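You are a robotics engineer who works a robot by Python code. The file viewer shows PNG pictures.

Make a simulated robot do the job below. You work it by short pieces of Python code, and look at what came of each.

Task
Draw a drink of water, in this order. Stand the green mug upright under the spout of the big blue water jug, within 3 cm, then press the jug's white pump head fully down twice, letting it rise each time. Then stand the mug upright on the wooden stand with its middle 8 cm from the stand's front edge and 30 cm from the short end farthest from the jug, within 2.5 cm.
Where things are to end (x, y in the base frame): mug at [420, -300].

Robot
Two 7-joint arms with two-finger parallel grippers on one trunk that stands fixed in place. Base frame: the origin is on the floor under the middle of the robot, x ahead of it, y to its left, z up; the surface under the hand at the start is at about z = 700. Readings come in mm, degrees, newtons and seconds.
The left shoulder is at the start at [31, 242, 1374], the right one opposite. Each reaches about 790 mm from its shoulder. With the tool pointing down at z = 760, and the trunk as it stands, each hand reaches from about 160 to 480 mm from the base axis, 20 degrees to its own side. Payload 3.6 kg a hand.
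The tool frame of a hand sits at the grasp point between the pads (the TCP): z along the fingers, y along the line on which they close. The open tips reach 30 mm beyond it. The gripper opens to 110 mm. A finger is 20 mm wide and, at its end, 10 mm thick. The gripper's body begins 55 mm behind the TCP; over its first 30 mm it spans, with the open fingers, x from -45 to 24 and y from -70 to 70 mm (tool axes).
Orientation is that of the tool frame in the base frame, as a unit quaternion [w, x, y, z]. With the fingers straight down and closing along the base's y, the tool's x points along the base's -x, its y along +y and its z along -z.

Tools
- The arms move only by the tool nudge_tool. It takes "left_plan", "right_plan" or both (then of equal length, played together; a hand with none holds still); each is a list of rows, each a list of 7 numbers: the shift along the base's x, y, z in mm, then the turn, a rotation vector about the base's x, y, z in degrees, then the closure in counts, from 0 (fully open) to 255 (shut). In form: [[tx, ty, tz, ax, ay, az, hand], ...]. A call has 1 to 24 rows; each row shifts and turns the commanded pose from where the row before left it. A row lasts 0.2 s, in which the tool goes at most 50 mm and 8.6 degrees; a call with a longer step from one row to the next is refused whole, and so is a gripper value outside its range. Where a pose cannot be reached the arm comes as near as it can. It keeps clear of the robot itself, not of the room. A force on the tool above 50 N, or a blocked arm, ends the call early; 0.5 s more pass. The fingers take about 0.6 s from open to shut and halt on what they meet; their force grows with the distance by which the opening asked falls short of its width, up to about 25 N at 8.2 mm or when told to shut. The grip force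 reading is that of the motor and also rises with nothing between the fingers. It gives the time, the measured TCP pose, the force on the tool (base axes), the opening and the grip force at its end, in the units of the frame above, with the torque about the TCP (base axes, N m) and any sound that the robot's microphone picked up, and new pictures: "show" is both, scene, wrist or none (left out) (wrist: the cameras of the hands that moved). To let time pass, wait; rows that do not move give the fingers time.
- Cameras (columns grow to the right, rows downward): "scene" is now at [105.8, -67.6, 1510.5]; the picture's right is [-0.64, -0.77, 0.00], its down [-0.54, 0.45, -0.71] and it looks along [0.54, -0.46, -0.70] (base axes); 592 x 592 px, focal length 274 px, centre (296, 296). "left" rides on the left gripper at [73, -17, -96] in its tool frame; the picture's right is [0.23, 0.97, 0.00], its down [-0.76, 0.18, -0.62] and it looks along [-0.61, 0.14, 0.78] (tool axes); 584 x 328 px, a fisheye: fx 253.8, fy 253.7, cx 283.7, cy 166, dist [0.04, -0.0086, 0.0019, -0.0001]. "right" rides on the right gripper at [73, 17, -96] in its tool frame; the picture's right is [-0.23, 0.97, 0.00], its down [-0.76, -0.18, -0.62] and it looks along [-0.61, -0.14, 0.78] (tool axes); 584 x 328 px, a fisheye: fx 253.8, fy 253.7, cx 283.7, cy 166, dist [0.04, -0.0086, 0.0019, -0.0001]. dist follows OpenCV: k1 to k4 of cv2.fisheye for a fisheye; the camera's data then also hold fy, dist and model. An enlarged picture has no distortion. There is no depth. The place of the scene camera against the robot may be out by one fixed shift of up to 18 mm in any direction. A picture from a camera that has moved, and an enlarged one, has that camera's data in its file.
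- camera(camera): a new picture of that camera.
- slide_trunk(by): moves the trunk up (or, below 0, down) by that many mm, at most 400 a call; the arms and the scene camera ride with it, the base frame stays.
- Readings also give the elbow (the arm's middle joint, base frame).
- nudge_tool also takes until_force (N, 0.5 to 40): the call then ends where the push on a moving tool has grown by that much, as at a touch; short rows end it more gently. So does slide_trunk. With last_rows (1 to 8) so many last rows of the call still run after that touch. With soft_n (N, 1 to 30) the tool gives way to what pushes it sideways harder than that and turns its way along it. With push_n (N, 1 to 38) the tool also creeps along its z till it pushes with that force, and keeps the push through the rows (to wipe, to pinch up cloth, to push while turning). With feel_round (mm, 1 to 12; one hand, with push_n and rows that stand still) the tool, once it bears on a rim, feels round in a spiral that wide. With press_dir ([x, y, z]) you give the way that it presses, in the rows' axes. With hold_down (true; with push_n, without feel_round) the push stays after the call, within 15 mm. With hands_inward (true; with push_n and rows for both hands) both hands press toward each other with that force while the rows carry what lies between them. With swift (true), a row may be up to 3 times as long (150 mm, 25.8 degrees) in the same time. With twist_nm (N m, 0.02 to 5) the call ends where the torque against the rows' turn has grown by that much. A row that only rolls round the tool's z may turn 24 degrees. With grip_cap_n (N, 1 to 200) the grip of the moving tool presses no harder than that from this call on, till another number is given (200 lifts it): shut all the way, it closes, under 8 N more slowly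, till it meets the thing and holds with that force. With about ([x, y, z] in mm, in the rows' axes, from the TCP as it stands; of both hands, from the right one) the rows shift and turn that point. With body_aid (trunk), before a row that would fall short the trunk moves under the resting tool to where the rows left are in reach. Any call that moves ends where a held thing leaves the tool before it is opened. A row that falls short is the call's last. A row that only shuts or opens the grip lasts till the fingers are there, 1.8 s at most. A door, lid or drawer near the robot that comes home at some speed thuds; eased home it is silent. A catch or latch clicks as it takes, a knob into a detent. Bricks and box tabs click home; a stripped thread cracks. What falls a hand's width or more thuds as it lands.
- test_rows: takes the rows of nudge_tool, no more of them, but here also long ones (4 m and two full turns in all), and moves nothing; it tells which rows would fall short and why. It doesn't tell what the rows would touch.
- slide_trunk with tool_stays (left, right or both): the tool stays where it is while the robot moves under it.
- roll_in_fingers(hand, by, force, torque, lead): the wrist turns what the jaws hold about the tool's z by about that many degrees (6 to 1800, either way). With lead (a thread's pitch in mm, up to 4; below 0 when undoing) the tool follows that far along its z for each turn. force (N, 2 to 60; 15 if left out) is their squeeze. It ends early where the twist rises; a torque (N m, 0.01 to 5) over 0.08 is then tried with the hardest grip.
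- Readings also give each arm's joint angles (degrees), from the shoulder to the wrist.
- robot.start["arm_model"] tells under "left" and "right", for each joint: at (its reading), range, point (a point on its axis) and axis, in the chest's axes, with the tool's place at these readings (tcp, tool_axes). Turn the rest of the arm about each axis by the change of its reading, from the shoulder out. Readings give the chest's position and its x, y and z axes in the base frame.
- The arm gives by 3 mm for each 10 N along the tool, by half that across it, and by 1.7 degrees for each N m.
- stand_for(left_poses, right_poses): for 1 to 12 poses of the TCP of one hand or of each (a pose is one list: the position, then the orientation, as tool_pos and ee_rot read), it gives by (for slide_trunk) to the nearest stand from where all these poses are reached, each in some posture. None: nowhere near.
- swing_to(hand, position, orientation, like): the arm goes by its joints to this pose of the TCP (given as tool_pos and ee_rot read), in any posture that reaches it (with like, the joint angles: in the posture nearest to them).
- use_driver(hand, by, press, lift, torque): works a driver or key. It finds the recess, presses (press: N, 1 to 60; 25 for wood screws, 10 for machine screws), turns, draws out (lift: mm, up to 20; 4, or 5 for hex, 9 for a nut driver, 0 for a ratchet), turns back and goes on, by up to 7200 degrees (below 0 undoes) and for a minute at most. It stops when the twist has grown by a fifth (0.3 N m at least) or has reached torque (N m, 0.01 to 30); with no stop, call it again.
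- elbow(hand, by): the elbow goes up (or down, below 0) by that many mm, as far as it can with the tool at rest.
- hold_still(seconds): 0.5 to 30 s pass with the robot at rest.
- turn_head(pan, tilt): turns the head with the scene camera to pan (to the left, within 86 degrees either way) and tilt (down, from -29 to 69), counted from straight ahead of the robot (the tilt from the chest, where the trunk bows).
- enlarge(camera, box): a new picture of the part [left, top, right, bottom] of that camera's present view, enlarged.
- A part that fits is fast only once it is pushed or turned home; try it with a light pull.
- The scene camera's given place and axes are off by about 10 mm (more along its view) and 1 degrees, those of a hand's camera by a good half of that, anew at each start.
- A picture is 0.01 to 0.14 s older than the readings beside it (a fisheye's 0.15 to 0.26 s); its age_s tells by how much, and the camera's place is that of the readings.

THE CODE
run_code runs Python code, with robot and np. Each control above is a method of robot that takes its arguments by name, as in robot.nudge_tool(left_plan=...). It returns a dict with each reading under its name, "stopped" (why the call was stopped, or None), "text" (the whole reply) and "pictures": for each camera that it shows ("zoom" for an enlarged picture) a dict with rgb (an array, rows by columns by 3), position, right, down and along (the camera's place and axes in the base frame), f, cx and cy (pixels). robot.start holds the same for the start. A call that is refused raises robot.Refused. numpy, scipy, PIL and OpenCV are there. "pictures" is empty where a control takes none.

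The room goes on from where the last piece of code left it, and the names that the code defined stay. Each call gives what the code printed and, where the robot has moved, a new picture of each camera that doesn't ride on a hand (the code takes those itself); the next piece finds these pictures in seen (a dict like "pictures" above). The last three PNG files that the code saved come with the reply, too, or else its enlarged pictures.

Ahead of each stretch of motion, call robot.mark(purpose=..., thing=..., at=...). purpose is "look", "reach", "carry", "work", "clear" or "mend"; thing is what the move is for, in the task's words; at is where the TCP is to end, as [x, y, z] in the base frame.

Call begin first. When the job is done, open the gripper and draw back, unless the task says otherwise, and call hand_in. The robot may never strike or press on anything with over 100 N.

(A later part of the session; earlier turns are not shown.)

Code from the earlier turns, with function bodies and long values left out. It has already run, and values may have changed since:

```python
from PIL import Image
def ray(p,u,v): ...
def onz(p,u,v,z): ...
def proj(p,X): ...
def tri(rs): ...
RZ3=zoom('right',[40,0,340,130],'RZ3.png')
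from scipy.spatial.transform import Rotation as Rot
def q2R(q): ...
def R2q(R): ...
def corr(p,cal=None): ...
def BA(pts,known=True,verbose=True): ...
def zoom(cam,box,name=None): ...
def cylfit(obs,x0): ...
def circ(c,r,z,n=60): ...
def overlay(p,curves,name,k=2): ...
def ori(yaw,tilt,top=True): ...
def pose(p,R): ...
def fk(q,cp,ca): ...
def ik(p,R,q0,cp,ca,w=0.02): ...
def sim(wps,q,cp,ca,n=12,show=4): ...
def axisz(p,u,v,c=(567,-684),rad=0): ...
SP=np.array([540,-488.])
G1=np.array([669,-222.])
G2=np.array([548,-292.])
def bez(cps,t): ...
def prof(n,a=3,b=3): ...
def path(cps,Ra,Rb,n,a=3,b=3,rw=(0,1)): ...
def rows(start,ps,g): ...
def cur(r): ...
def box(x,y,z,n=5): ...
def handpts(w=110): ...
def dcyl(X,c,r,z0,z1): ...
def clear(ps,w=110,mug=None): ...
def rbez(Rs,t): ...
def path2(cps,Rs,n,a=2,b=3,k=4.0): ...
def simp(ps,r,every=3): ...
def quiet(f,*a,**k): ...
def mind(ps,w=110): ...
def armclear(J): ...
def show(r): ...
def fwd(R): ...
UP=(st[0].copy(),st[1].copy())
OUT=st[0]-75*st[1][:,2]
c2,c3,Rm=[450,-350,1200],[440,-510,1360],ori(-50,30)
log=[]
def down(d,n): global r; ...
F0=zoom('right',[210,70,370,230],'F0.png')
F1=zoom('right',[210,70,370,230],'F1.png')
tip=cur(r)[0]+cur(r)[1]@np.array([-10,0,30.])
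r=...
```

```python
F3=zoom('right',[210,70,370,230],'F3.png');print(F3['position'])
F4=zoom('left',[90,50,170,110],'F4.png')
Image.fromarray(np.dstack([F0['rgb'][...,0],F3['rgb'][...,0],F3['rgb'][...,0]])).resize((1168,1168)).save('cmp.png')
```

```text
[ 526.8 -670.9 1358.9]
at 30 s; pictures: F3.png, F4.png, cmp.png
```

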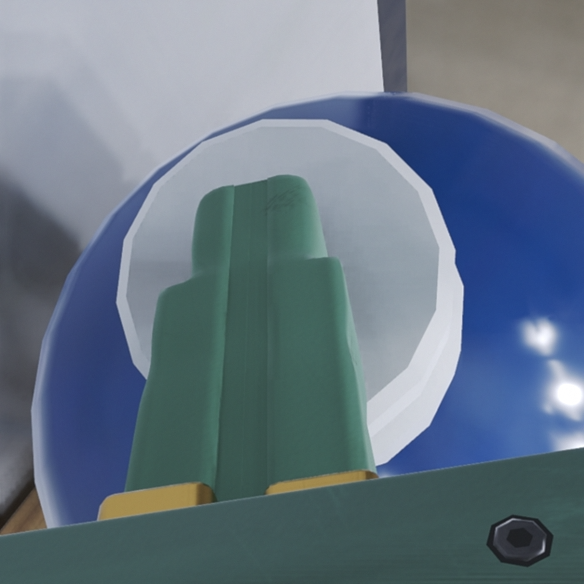

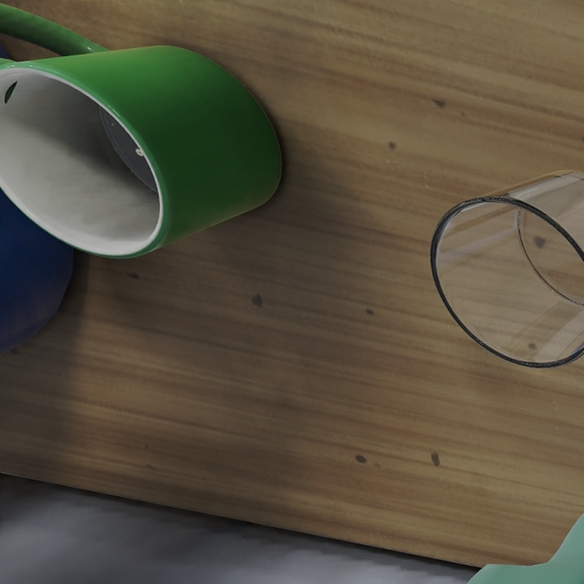

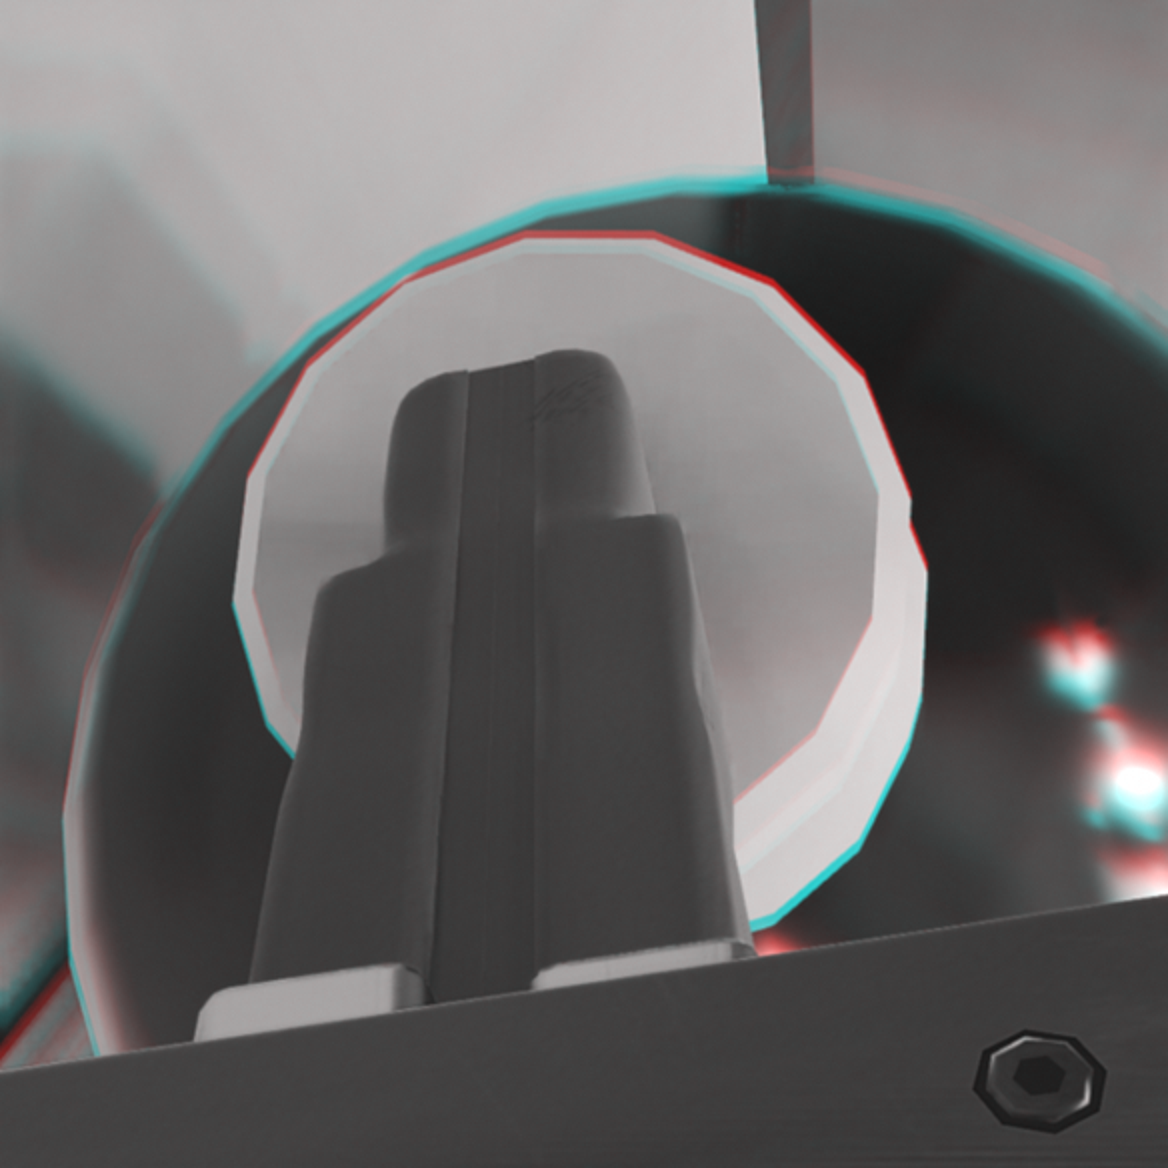

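```python
robot.mark(purpose='clear',thing="jug's white pump head",at=[560.,-679.,1277.])
r=robot.nudge_tool(right_plan=[[0,0,d,0,0,0,255] for d in (7,10,12,11,7)]);show(r)
F5=zoom('right',[210,70,370,230],'F5.png');print(F5['position'])
st=cur(r);OUT2=UP[0]-85*UP[1][:,2]
pb=path2([st[0],c3,c2,OUT-130*UP[1][:,2],OUT2],[st[1],Rm,UP[1]],21,2,2)
g=[255]*11+list(np.linspace(220,0,7).astype(int))+[0]*3
clear(pb[:12],0);clear(pb[10:],110,mug=SP)
pl=rows(st,pb,g)
t=robot.test_rows(right_plan=pl)['text'];print(t)
if 'every row' in t:
    robot.mark(purpose='reach',thing='green mug',at=[float(v) for v in UP[0]])
    r=robot.nudge_tool(right_plan=pl);show(r)
    H1=zoom('right',[160,0,420,200]);overlay(H1,[circ(SP+[0,4],39,791)],'H1.png',1)
    H2=zoom('scene',[290,25,470,215],'H2.png')
```

```text
stopped None
clock 31.7
right_tool_pos [557.7, -679.0, 1278.9]
right_ee_rot [0.149, 0.849, -0.337, 0.378]
right_contact_force [-0.2, -0.1, 0.6]
right_torque [0.01, 0.03, 0.05]
right_grip_width 0.0
right_grasp_force 19.9
right_joint angles [117.4, 24.9, 36.0, 48.0, 99.4, 108.1, -53.4]
right_elbow [354.1, -386.6, 1217.3]
chest position [76.6, -0.6, 1124.7]
[ 530.8 -676.4 1396.6]
{'jug': 118, 'pump': 29, 'spout': 41, 'g1': 328, 'g2': 288, 'table': 367}
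{'jug': 95, 'pump': 216, 'spout': 47, 'g1': 109, 'g2': 56, 'table': 101, 'mug': 32}
rows 21 max step 37.9 mm 4.8 deg
every row is in reach
stopped None
clock 36.4
right_tool_pos [544.3, -424.6, 829.5]
right_ee_rot [-0.258, -0.644, 0.677, -0.245]
right_contact_force [-0.2, 0.3, -0.6]
right_torque [0.02, -0.01, 0.02]
right_grip_width 109.9
right_grasp_force 0.1
right_joint angles [43.3, 4.3, 5.4, 84.9, 85.6, 136.4, 17.9]
right_elbow [277.1, -270.4, 872.1]
chest position [76.5, -0.4, 1125.0]
at 36 s; pictures: scene, F5.png, H1.png, H2.png
```

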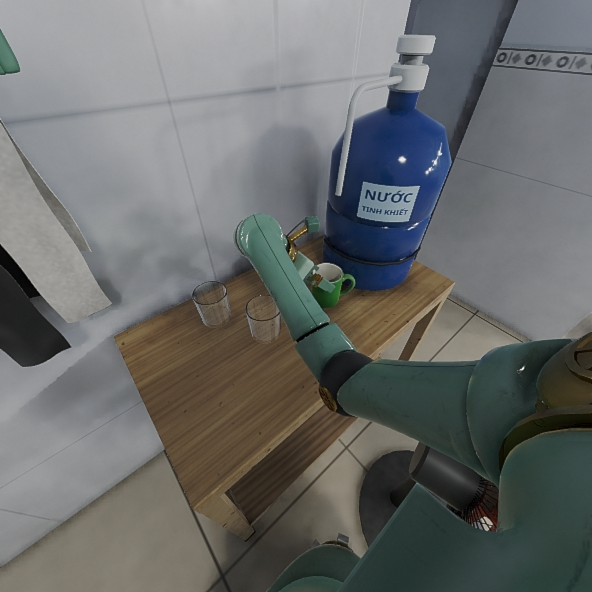

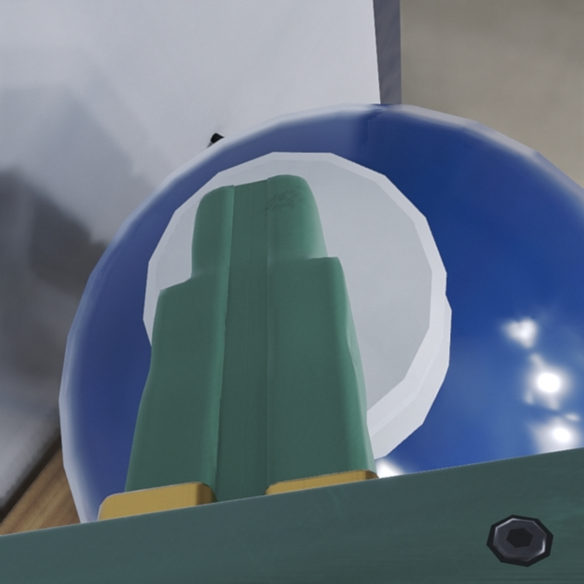

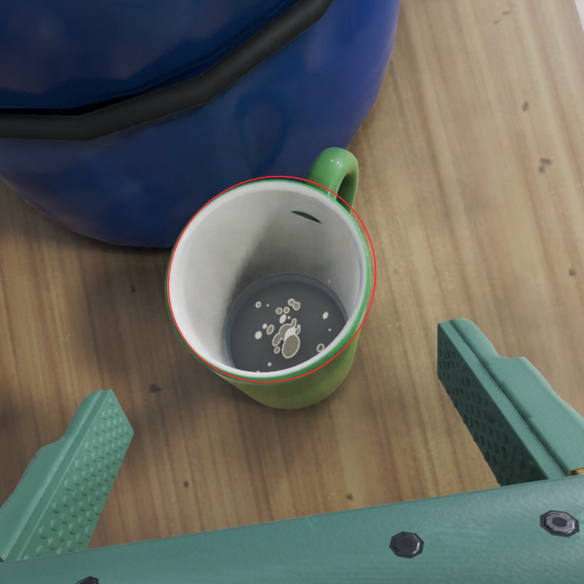

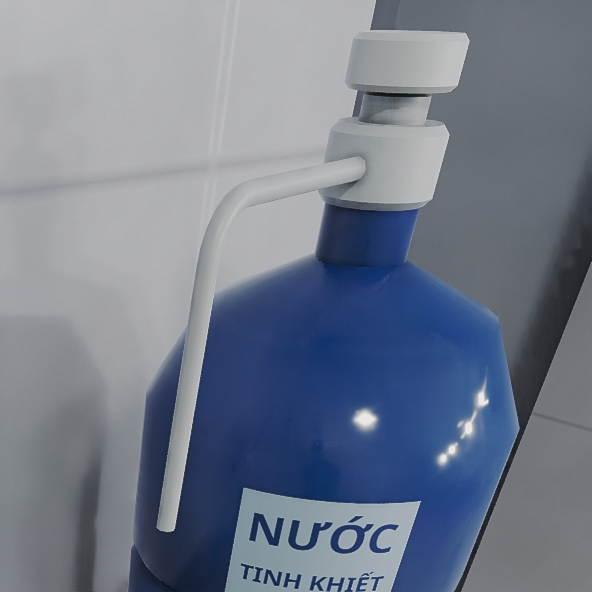

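```python
st=cur(r);G3=UP[0]+[0.5,-1,0]
pl=rows(st,path([st[0],G3],st[1],UP[1],6,1,3),0)+[[0,0,0,0,0,0,255]]
robot.mark(purpose='reach',thing='green mug',at=[float(v) for v in G3])
r=robot.nudge_tool(right_plan=pl,show='wrist');show(r)
W7=r['pictures']['right'];W7['cam']='right'
st=cur(r);ZG=st[0][2]
overlay(W7,[circ(st[0][:2]+2*fwd(st[1]),39,790)],'W7.png',1)
GOAL=np.array([420,-300.])
for dy in (0,15,30,45):
    Rf=Rot.from_euler('z',dy,degrees=True).as_matrix()@st[1]
    Fp=np.r_[GOAL-3*fwd(Rf),ZG]
    ps=path([st[0],st[0]+[0,0,45],[420,-470,ZG+40],Fp+[-5,-25,45],Fp+[0,0,6]],st[1],Rf,18,3,4,rw=(0.3,0.95))
    back=path([Fp,Fp-110*Rf[:,2]],Rf,Rf,4)
    print(dy);clear(ps,80);clear(back,110)
    print(robot.test_rows(right_plan=rows(st,ps+back,255))['text']);simp(ps+back,r,17)
```

```text
rows 6 max step 21.4 mm 0.0 deg
stopped None
clock 38.9
right_tool_pos [540.5, -483.5, 767.8]
right_ee_rot [-0.259, -0.644, 0.677, -0.245]
right_contact_force [1.5, -1.6, 2.4]
right_torque [0.01, 0.03, 0.0]
right_grip_width 78.9
right_grasp_force 24.9
right_joint angles [40.4, 10.8, 7.4, 75.1, 104.5, 118.2, 34.8]
right_elbow [263.1, -304.6, 865.5]
chest position [76.6, -0.5, 1125.0]
0
{'jug': 35, 'pump': 233, 'spout': 38, 'g1': 118, 'g2': 23, 'table': 43}
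{'jug': 241, 'pump': 411, 'spout': 218, 'g1': 135, 'g2': 20, 'table': 52}
rows 22 max step 36.7 mm 0.0 deg
right hand would fall short: row 20, 21, 22 (row 20: joint 5, 6 at its end (1 is at the shoulder); short by 13.0 mm and 0.0 degrees; another posture of the arm reaches the last pose; with body_aid the robot looks for a place from which the rows are in reach)
[ 540.  -483.4  772.3] [ 40.4  10.8   7.5  75.8 103.7 119.4  33.8] 0.0 [ 266.2 -303.9  865.7] [ 546.7 -357.   914. ]
[ 420.2 -297.   773.8] [ 17.4 -13.4  -2.7 109.   67.5 139.4  20.2] 0.0 [ 152.8 -168.3  822.1] [ 426.9 -170.5  915.5]
[ 424.  -223.8  849.8] [ 23.5 -23.  -10.7 111.3  32.7 163.6  -6.6] 0.1 [ 180.1 -115.1  847.5] [430.7 -97.4 991.4]
15
{'jug': 35, 'pump': 233, 'spout': 38, 'g1': 118, 'g2': 28, 'table': 43}
{'jug': 258, 'pump': 414, 'spout': 220, 'g1': 153, 'g2': 20, 'table': 52}
rows 22 max step 36.7 mm 1.6 deg
right hand would fall short: row 21, 22 (row 21: joint 5, 6 at its end (1 is at the shoulder); short by 12.0 mm and 0.0 degrees; another posture of the arm reaches the last pose; with body_aid the robot looks for a place from which the rows are in reach)
[ 540.  -483.4  772.3] [ 40.4  10.8   7.5  75.8 103.7 119.4  33.8] 0.0 [ 266.2 -303.9  865.7] [ 546.7 -357.   914. ]
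[ 419.4 -297.1  773.8] [ 12.   -6.7  -8.4 116.   80.  133.3  17.5] 0.0 [ 124.2 -201.1  811.8] [ 393.1 -173.2  915.5]
[ 404.2 -225.4  849.8] [ 13.9 -23.  -15.1 122.4  53.7 141.4   0.5] 0.0 [ 132.6 -113.1  838. ] [ 377.9 -101.5  991.5]
30
{'jug': 35, 'pump': 233, 'spout': 38, 'g1': 118, 'g2': 31, 'table': 43}
{'jug': 261, 'pump': 414, 'spout': 224, 'g1': 153, 'g2': 24, 'table': 52}
rows 22 max step 36.7 mm 3.2 deg
every row is in reach
[ 540.  -483.4  772.3] [ 40.4  10.8   7.5  75.8 103.7 119.4  33.8] 0.0 [ 266.2 -303.9  865.7] [ 546.7 -357.   914. ]
[ 418.6 -297.3  773.8] [  7.2   0.1 -11.5 122.4  94.3 125.3  15.9] 0.0 [  97.5 -236.5  807.9] [ 361.2 -184.5  915.5]
[ 385.4 -232.   849.8] [  4.8 -20.9 -17.8 133.1  69.4 127.7  -1.7] 0.0 [  86.5 -122.3  831.8] [ 328.  -119.2  991.5]
45
{'jug': 35, 'pump': 233, 'spout': 38, 'g1': 118, 'g2': 34, 'table': 43}
{'jug': 244, 'pump': 403, 'spout': 222, 'g1': 156, 'g2': 35, 'table': 52}
rows 22 max step 36.7 mm 4.8 deg
every row is in reach
[ 540.  -483.4  772.3] [ 40.4  10.8   7.5  75.8 103.7 119.4  33.8] 0.0 [ 266.2 -303.9  865.7] [ 546.7 -357.   914. ]
[ 418.  -297.8  773.8] [  2.4   5.7 -11.4 127.9 109.9 114.7  13.9] 0.0 [  71.4 -267.4  809.8] [ 333.3 -203.6  915.5]
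[ 369.  -243.3  849.8] [ -1.6 -12.5 -18.8 142.9  84.3 124.1  -8.3] 0.0 [  51.1 -165.4  820.6] [ 284.3 -149.1  991.5]
at 39 s; pictures: scene, W7.png
```

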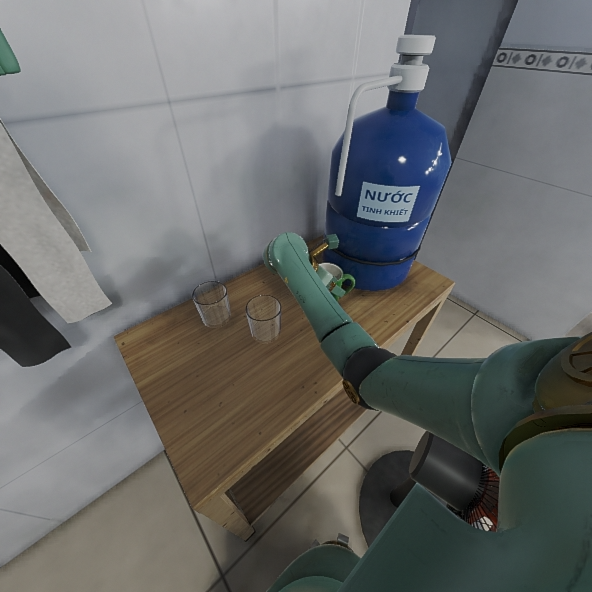

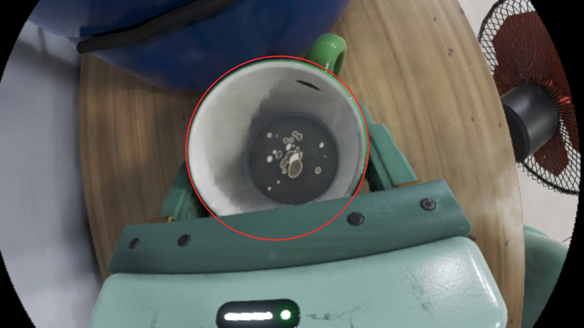

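```python
hub=np.array([-10,-492,495.]);o,d=ray(corr(RZ3),343,100);fr=np.linalg.norm(np.cross(hub-o,d));print('fan radius',fr)
Rf=Rot.from_euler('z',35,degrees=True).as_matrix()@st[1]
Fp=np.r_[GOAL-3*fwd(Rf),ZG]
ps=path([st[0],st[0]+[0,0,45],[420,-470,ZG+40],Fp+[-5,-25,45],Fp+[0,0,5]],st[1],Rf,18,3,4,rw=(0.3,0.95))
cp=np.array(r['chest position']);ca=r['chest axes'];q=np.array(r['right_joint angles']);dm=1e9
for p_,R_ in ps:
    q,e=ik(p_,R_,q,cp,ca,0.05);dm=min(dm,np.linalg.norm(fk(q,cp,ca)[2][3]-hub)-fr-70)
print('elbow to fan',dm)
pl=rows(st,ps,255);t=robot.test_rows(right_plan=pl)['text'];print(t)
if 'every row' in t and dm>50:
    robot.mark(purpose='carry',thing='green mug',at=[float(v) for v in Fp])
    r=robot.nudge_tool(right_plan=pl);show(r)
    if r['stopped'] is None:
        e=(Fp-cur(r)[0])[:2]/2
        r=robot.nudge_tool(right_plan=[[float(e[0]),float(e[1]),-2,0,0,0,255]]*2+[[0,0,-1.2,0,0,0,255]]*5,until_force=4,show='wrist');show(r)
        W8=r['pictures']['right'];W8['cam']='right'
        overlay(W8,[circ(GOAL,39,790),np.linspace([340,0,698],[340,-830,698],40)],'W8.png')
```

```text
fan radius 239.59282312748002
elbow to fan 98.6348643018178
rows 18 max step 18.2 mm 3.7 deg
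every row is in reach
stopped None
clock 42.9
right_tool_pos [418.3, -298.2, 772.7]
right_ee_rot [0.171, 0.818, -0.454, 0.31]
right_contact_force [0.5, -0.1, -3.7]
right_torque [0.02, 0.02, 0.02]
right_grip_width 78.9
right_grasp_force 24.7
right_joint angles [6.0, 3.4, -12.5, 124.4, 99.5, 123.7, 15.6]
right_elbow [88.2, -254.8, 807.2]
chest position [76.7, -0.6, 1125.0]
stopped stopped in row 6 (right hand): the force on the tool changed by as much as was asked; the commanded pose now lies on the row's line, as far along as the tool got
clock 44.5
right_tool_pos [418.4, -295.3, 768.0]
right_ee_rot [0.173, 0.817, -0.454, 0.31]
right_contact_force [-0.9, -0.1, -1.8]
right_torque [-0.02, 0.02, 0.01]
right_grip_width 78.9
right_grasp_force 24.5
right_joint angles [6.1, 4.6, -13.6, 123.4, 100.0, 123.7, 17.5]
right_elbow [91.7, -262.0, 808.8]
chest position [76.5, -0.4, 1125.0]
at 45 s; pictures: scene, W8.png
```

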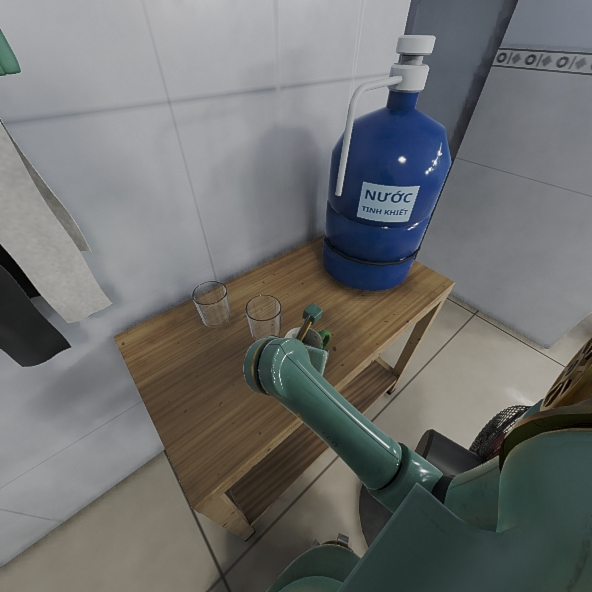

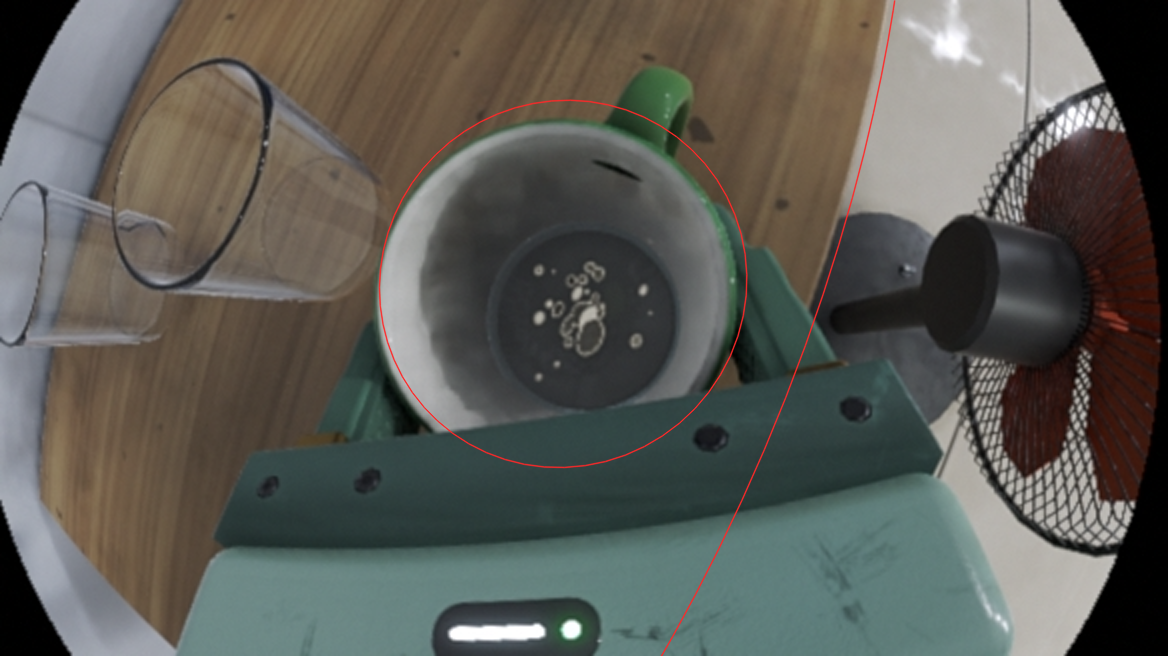

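```python
st=cur(r);END=st[0]-110*st[1][:,2]+[0,0,60]
ps=path([st[0],st[0]-90*st[1][:,2],END],st[1],st[1],8,3,2)
clear(ps,110,mug=st[0][:2]+2*fwd(st[1]))
pl=[[0,0,0,0,0,0,0]]+rows(st,ps,0);t=robot.test_rows(right_plan=pl)['text'];print(t)
if 'every row' in t:
    robot.mark(purpose='clear',thing='green mug',at=[float(v) for v in END])
    r=robot.nudge_tool(right_plan=pl);print(r['text'])
    cs=[circ(GOAL,39,791),circ(G1,40,786),circ(G2,40,786),np.linspace([340,0,698],[340,-830,698],40),np.linspace([340,0,698],[775,0,698],40)]
    K1=zoom('right',[120,0,440,200]);overlay(K1,cs[:4],'K1.png',1)
    K2=zoom('left',[40,0,290,140]);overlay(K2,cs,'K2.png',1)
    K3=zoom('scene',[105,200,465,560]);overlay(K3,cs,'K3.png',1)
```

```text
{'jug': 250, 'pump': 409, 'spout': 222, 'g1': 151, 'g2': 22, 'table': 44, 'mug': 15}
rows 8 max step 29.4 mm 0.0 deg
right hand would fall short: row 8, 9 (row 8: joint 5, 6 at its end (1 is at the shoulder); short by 15.0 mm and 0.0 degrees; another posture of the arm reaches the last pose; with body_aid the robot looks for a place from which the rows are in reach)
at 45 s; pictures: scene
```

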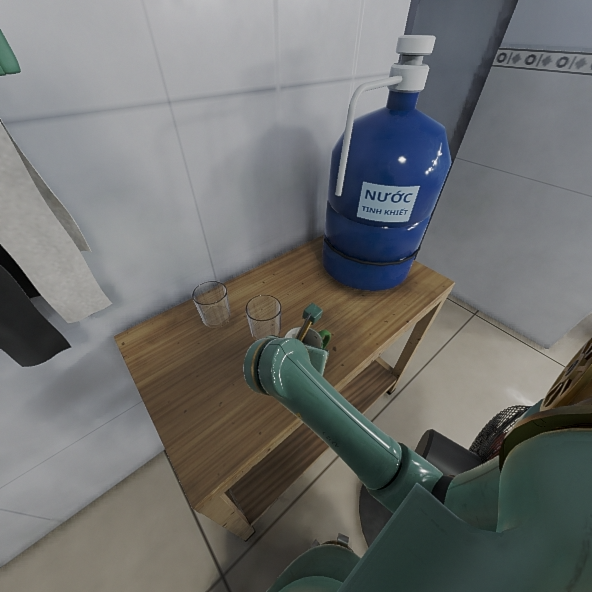

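```python
END=st[0]-80*st[1][:,2]+[0,0,110]
ps=path([st[0],st[0]-80*st[1][:,2],END],st[1],ori(-50,33),9,3,2,rw=(0.3,1))
clear(ps,110,mug=st[0][:2]+2*fwd(st[1]))
pl=[[0,0,0,0,0,0,0]]+rows(st,ps,0);t=robot.test_rows(right_plan=pl)['text'];print(t);simp(ps,r,4)
if 'every row' in t:
    robot.mark(purpose='clear',thing='green mug',at=[float(v) for v in END])
    r=robot.nudge_tool(right_plan=pl);print(r['text'])
    cs=[circ(GOAL,39,791),circ(G1,40,786),circ(G2,40,786),np.linspace([340,0,698],[340,-830,698],40),np.linspace([340,0,698],[775,0,698],40)]
    K1=zoom('right',[120,40,440,260]);overlay(K1,cs[:4],'K1.png',1)
    K2=zoom('left',[40,0,290,140]);overlay(K2,cs,'K2.png',1)
    K3=zoom('scene',[105,200,465,560]);overlay(K3,cs,'K3.png',1)
```

```text
{'jug': 250, 'pump': 409, 'spout': 222, 'g1': 150, 'g2': 22, 'table': 44, 'mug': 15}
rows 9 max step 28.0 mm 3.8 deg
right hand would fall short: row 10 (row 10: joint 4 at its end (1 is at the shoulder); short by 10.0 mm and 1.0 degrees; the last pose is in reach with the trunk moved by 50.0 mm; with body_aid the robot looks for a place from which the rows are in reach)
[ 416.  -291.4  773.3] [  5.8   3.5 -14.  124.4  98.1 124.8  15.9] 0.0 [  89.9 -254.   808.2] [ 349.6 -184.1  915.4]
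[ 395.3 -258.1  854.6] [  5.   -9.3 -18.4 136.5  78.3 127.4  -2.4] 0.0 [  85.4 -182.2  813.8] [ 316.2 -144.2  984.5]
[ 390.4 -250.2  937.8] [  8.  -15.6 -25.  144.   68.4 121.2 -13.6] 3.3 [ 101. -146.  823.] [ 291.4 -125.3 1040. ]
at 45 s; pictures: scene
```

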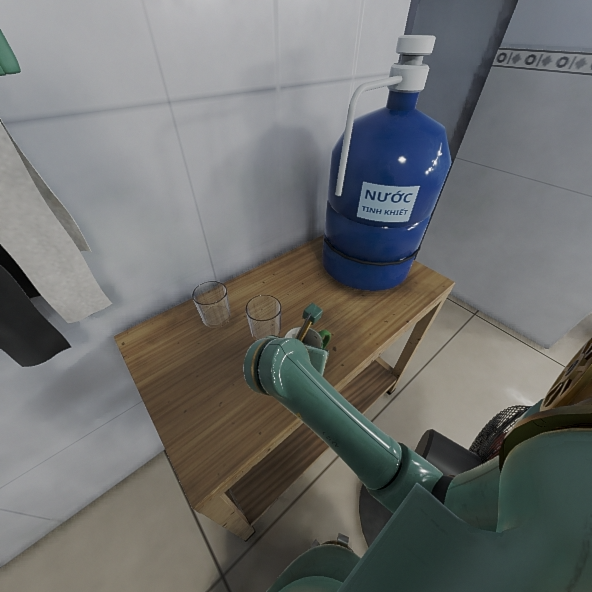

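```python
END=np.array([425,-270,935.])
ps=path([st[0],st[0]-75*st[1][:,2],END],st[1],ori(-55,35),9,3,2,rw=(0.3,1))
clear(ps,110,mug=st[0][:2]+2*fwd(st[1]))
pl=[[0,0,0,0,0,0,0]]+rows(st,ps,0);t=robot.test_rows(right_plan=pl)['text'];print(t);simp(ps,r,4)
if 'every row' in t:
    robot.mark(purpose='clear',thing='green mug',at=[float(v) for v in END])
    r=robot.nudge_tool(right_plan=pl);print(r['text'])
    cs=[circ(GOAL,39,791),circ(G1,40,786),circ(G2,40,786),np.linspace([340,0,698],[340,-830,698],40),np.linspace([340,0,698],[775,0,698],40)]
    K1=zoom('right',[120,40,440,260]);overlay(K1,cs[:4],'K1.png',1)
    K2=zoom('left',[40,0,290,140]);overlay(K2,cs,'K2.png',1)
    K3=zoom('scene',[105,200,465,560]);overlay(K3,cs,'K3.png',1)
```

```text
{'jug': 250, 'pump': 398, 'spout': 217, 'g1': 150, 'g2': 22, 'table': 44, 'mug': 14}
rows 9 max step 27.2 mm 3.0 deg
every row is in reach
[ 416.1 -291.6  773.2] [  5.8   3.6 -14.  124.4  98.1 124.8  16. ] 0.0 [  89.9 -254.2  808.2] [ 349.7 -184.3  915.2]
[ 408.2 -265.8  855.6] [  8.2 -10.2 -15.6 134.2  78.5 128.4  -3.8] 0.0 [ 103.  -179.   814.4] [ 333.7 -150.8  987.1]
[ 425. -270.  935.] [ 16.1 -16.1 -16.5 137.8  70.4 124.3 -15. ] 0.0 [ 144.6 -147.4  826.5] [ 335.7 -142.4 1043.9]
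clock: 47.2
left_tool_pos: [412.0, -21.2, 1256.6]
left_ee_rot: [0.0, 0.0, 1.0, -0.003]
left_contact_force: [-0.1, -0.9, -0.5]
left_torque: [-0.02, -0.01, 0.0]
left_grip_width: 110.2
left_grasp_force: 0.0
left_joint angles: [152.0, 3.7, -96.4, 70.8, -87.9, 129.2, -156.3]
left_elbow: [297.5, 233.5, 1358.6]
right_tool_pos: [423.8, -271.9, 933.8]
right_ee_rot: [0.211, 0.788, -0.409, 0.41]
right_contact_force: [0.4, 0.9, -0.5]
right_torque: [-0.01, 0.01, 0.02]
right_grip_width: 109.7
right_grasp_force: 0.0
right_joint angles: [19.1, -7.1, -20.0, 138.4, 64.7, 139.8, -21.3]
right_elbow: [159.5, -196.3, 816.6]
right joints allow a turn about the tool's z of: [200.0, 0.0]
trunk travel left (down, up): [-238.0, 525.0]
chest position: [75.8, 0.3, 1124.2]
chest axes: [[0.9779, 0.0, -0.2089], [0.0, 1.0, 0.0001], [0.2089, -0.0001, 0.9779]]
head pan, tilt: [-40.0, 44.8]
at 47 s; pictures: scene, K1.png, K2.png, K3.png
```

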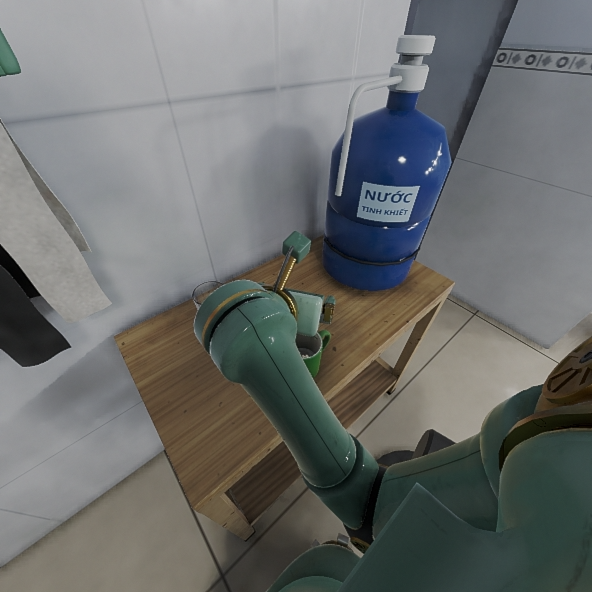

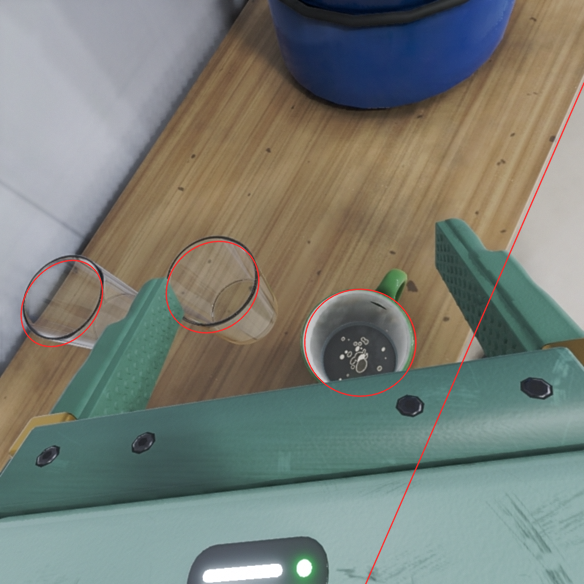

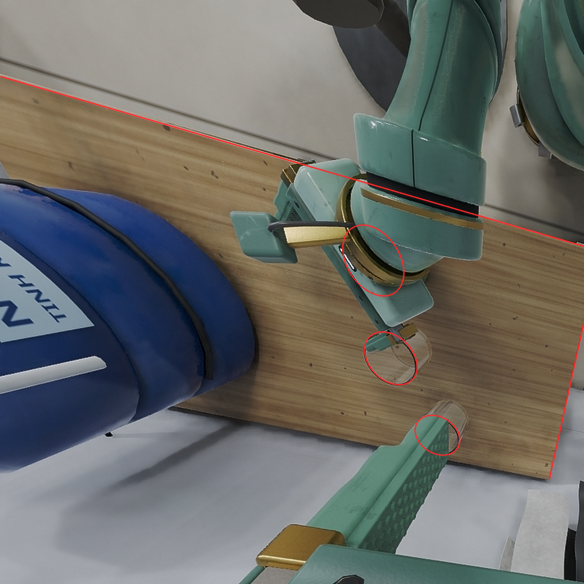

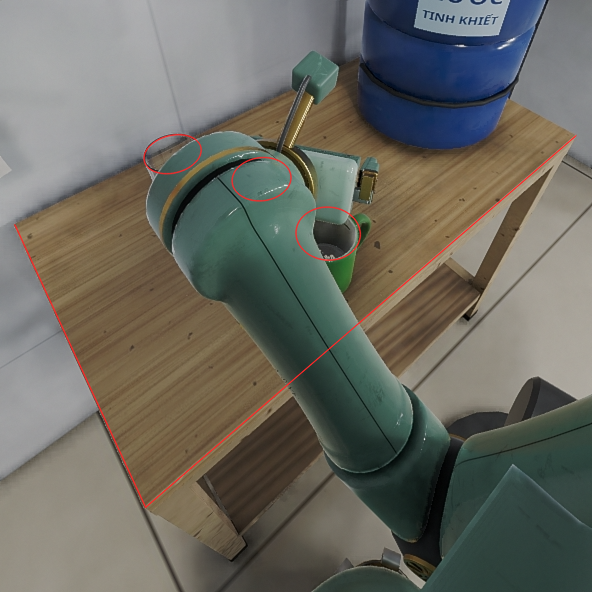

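Request:
hand_in()

```text
Handed in.
```

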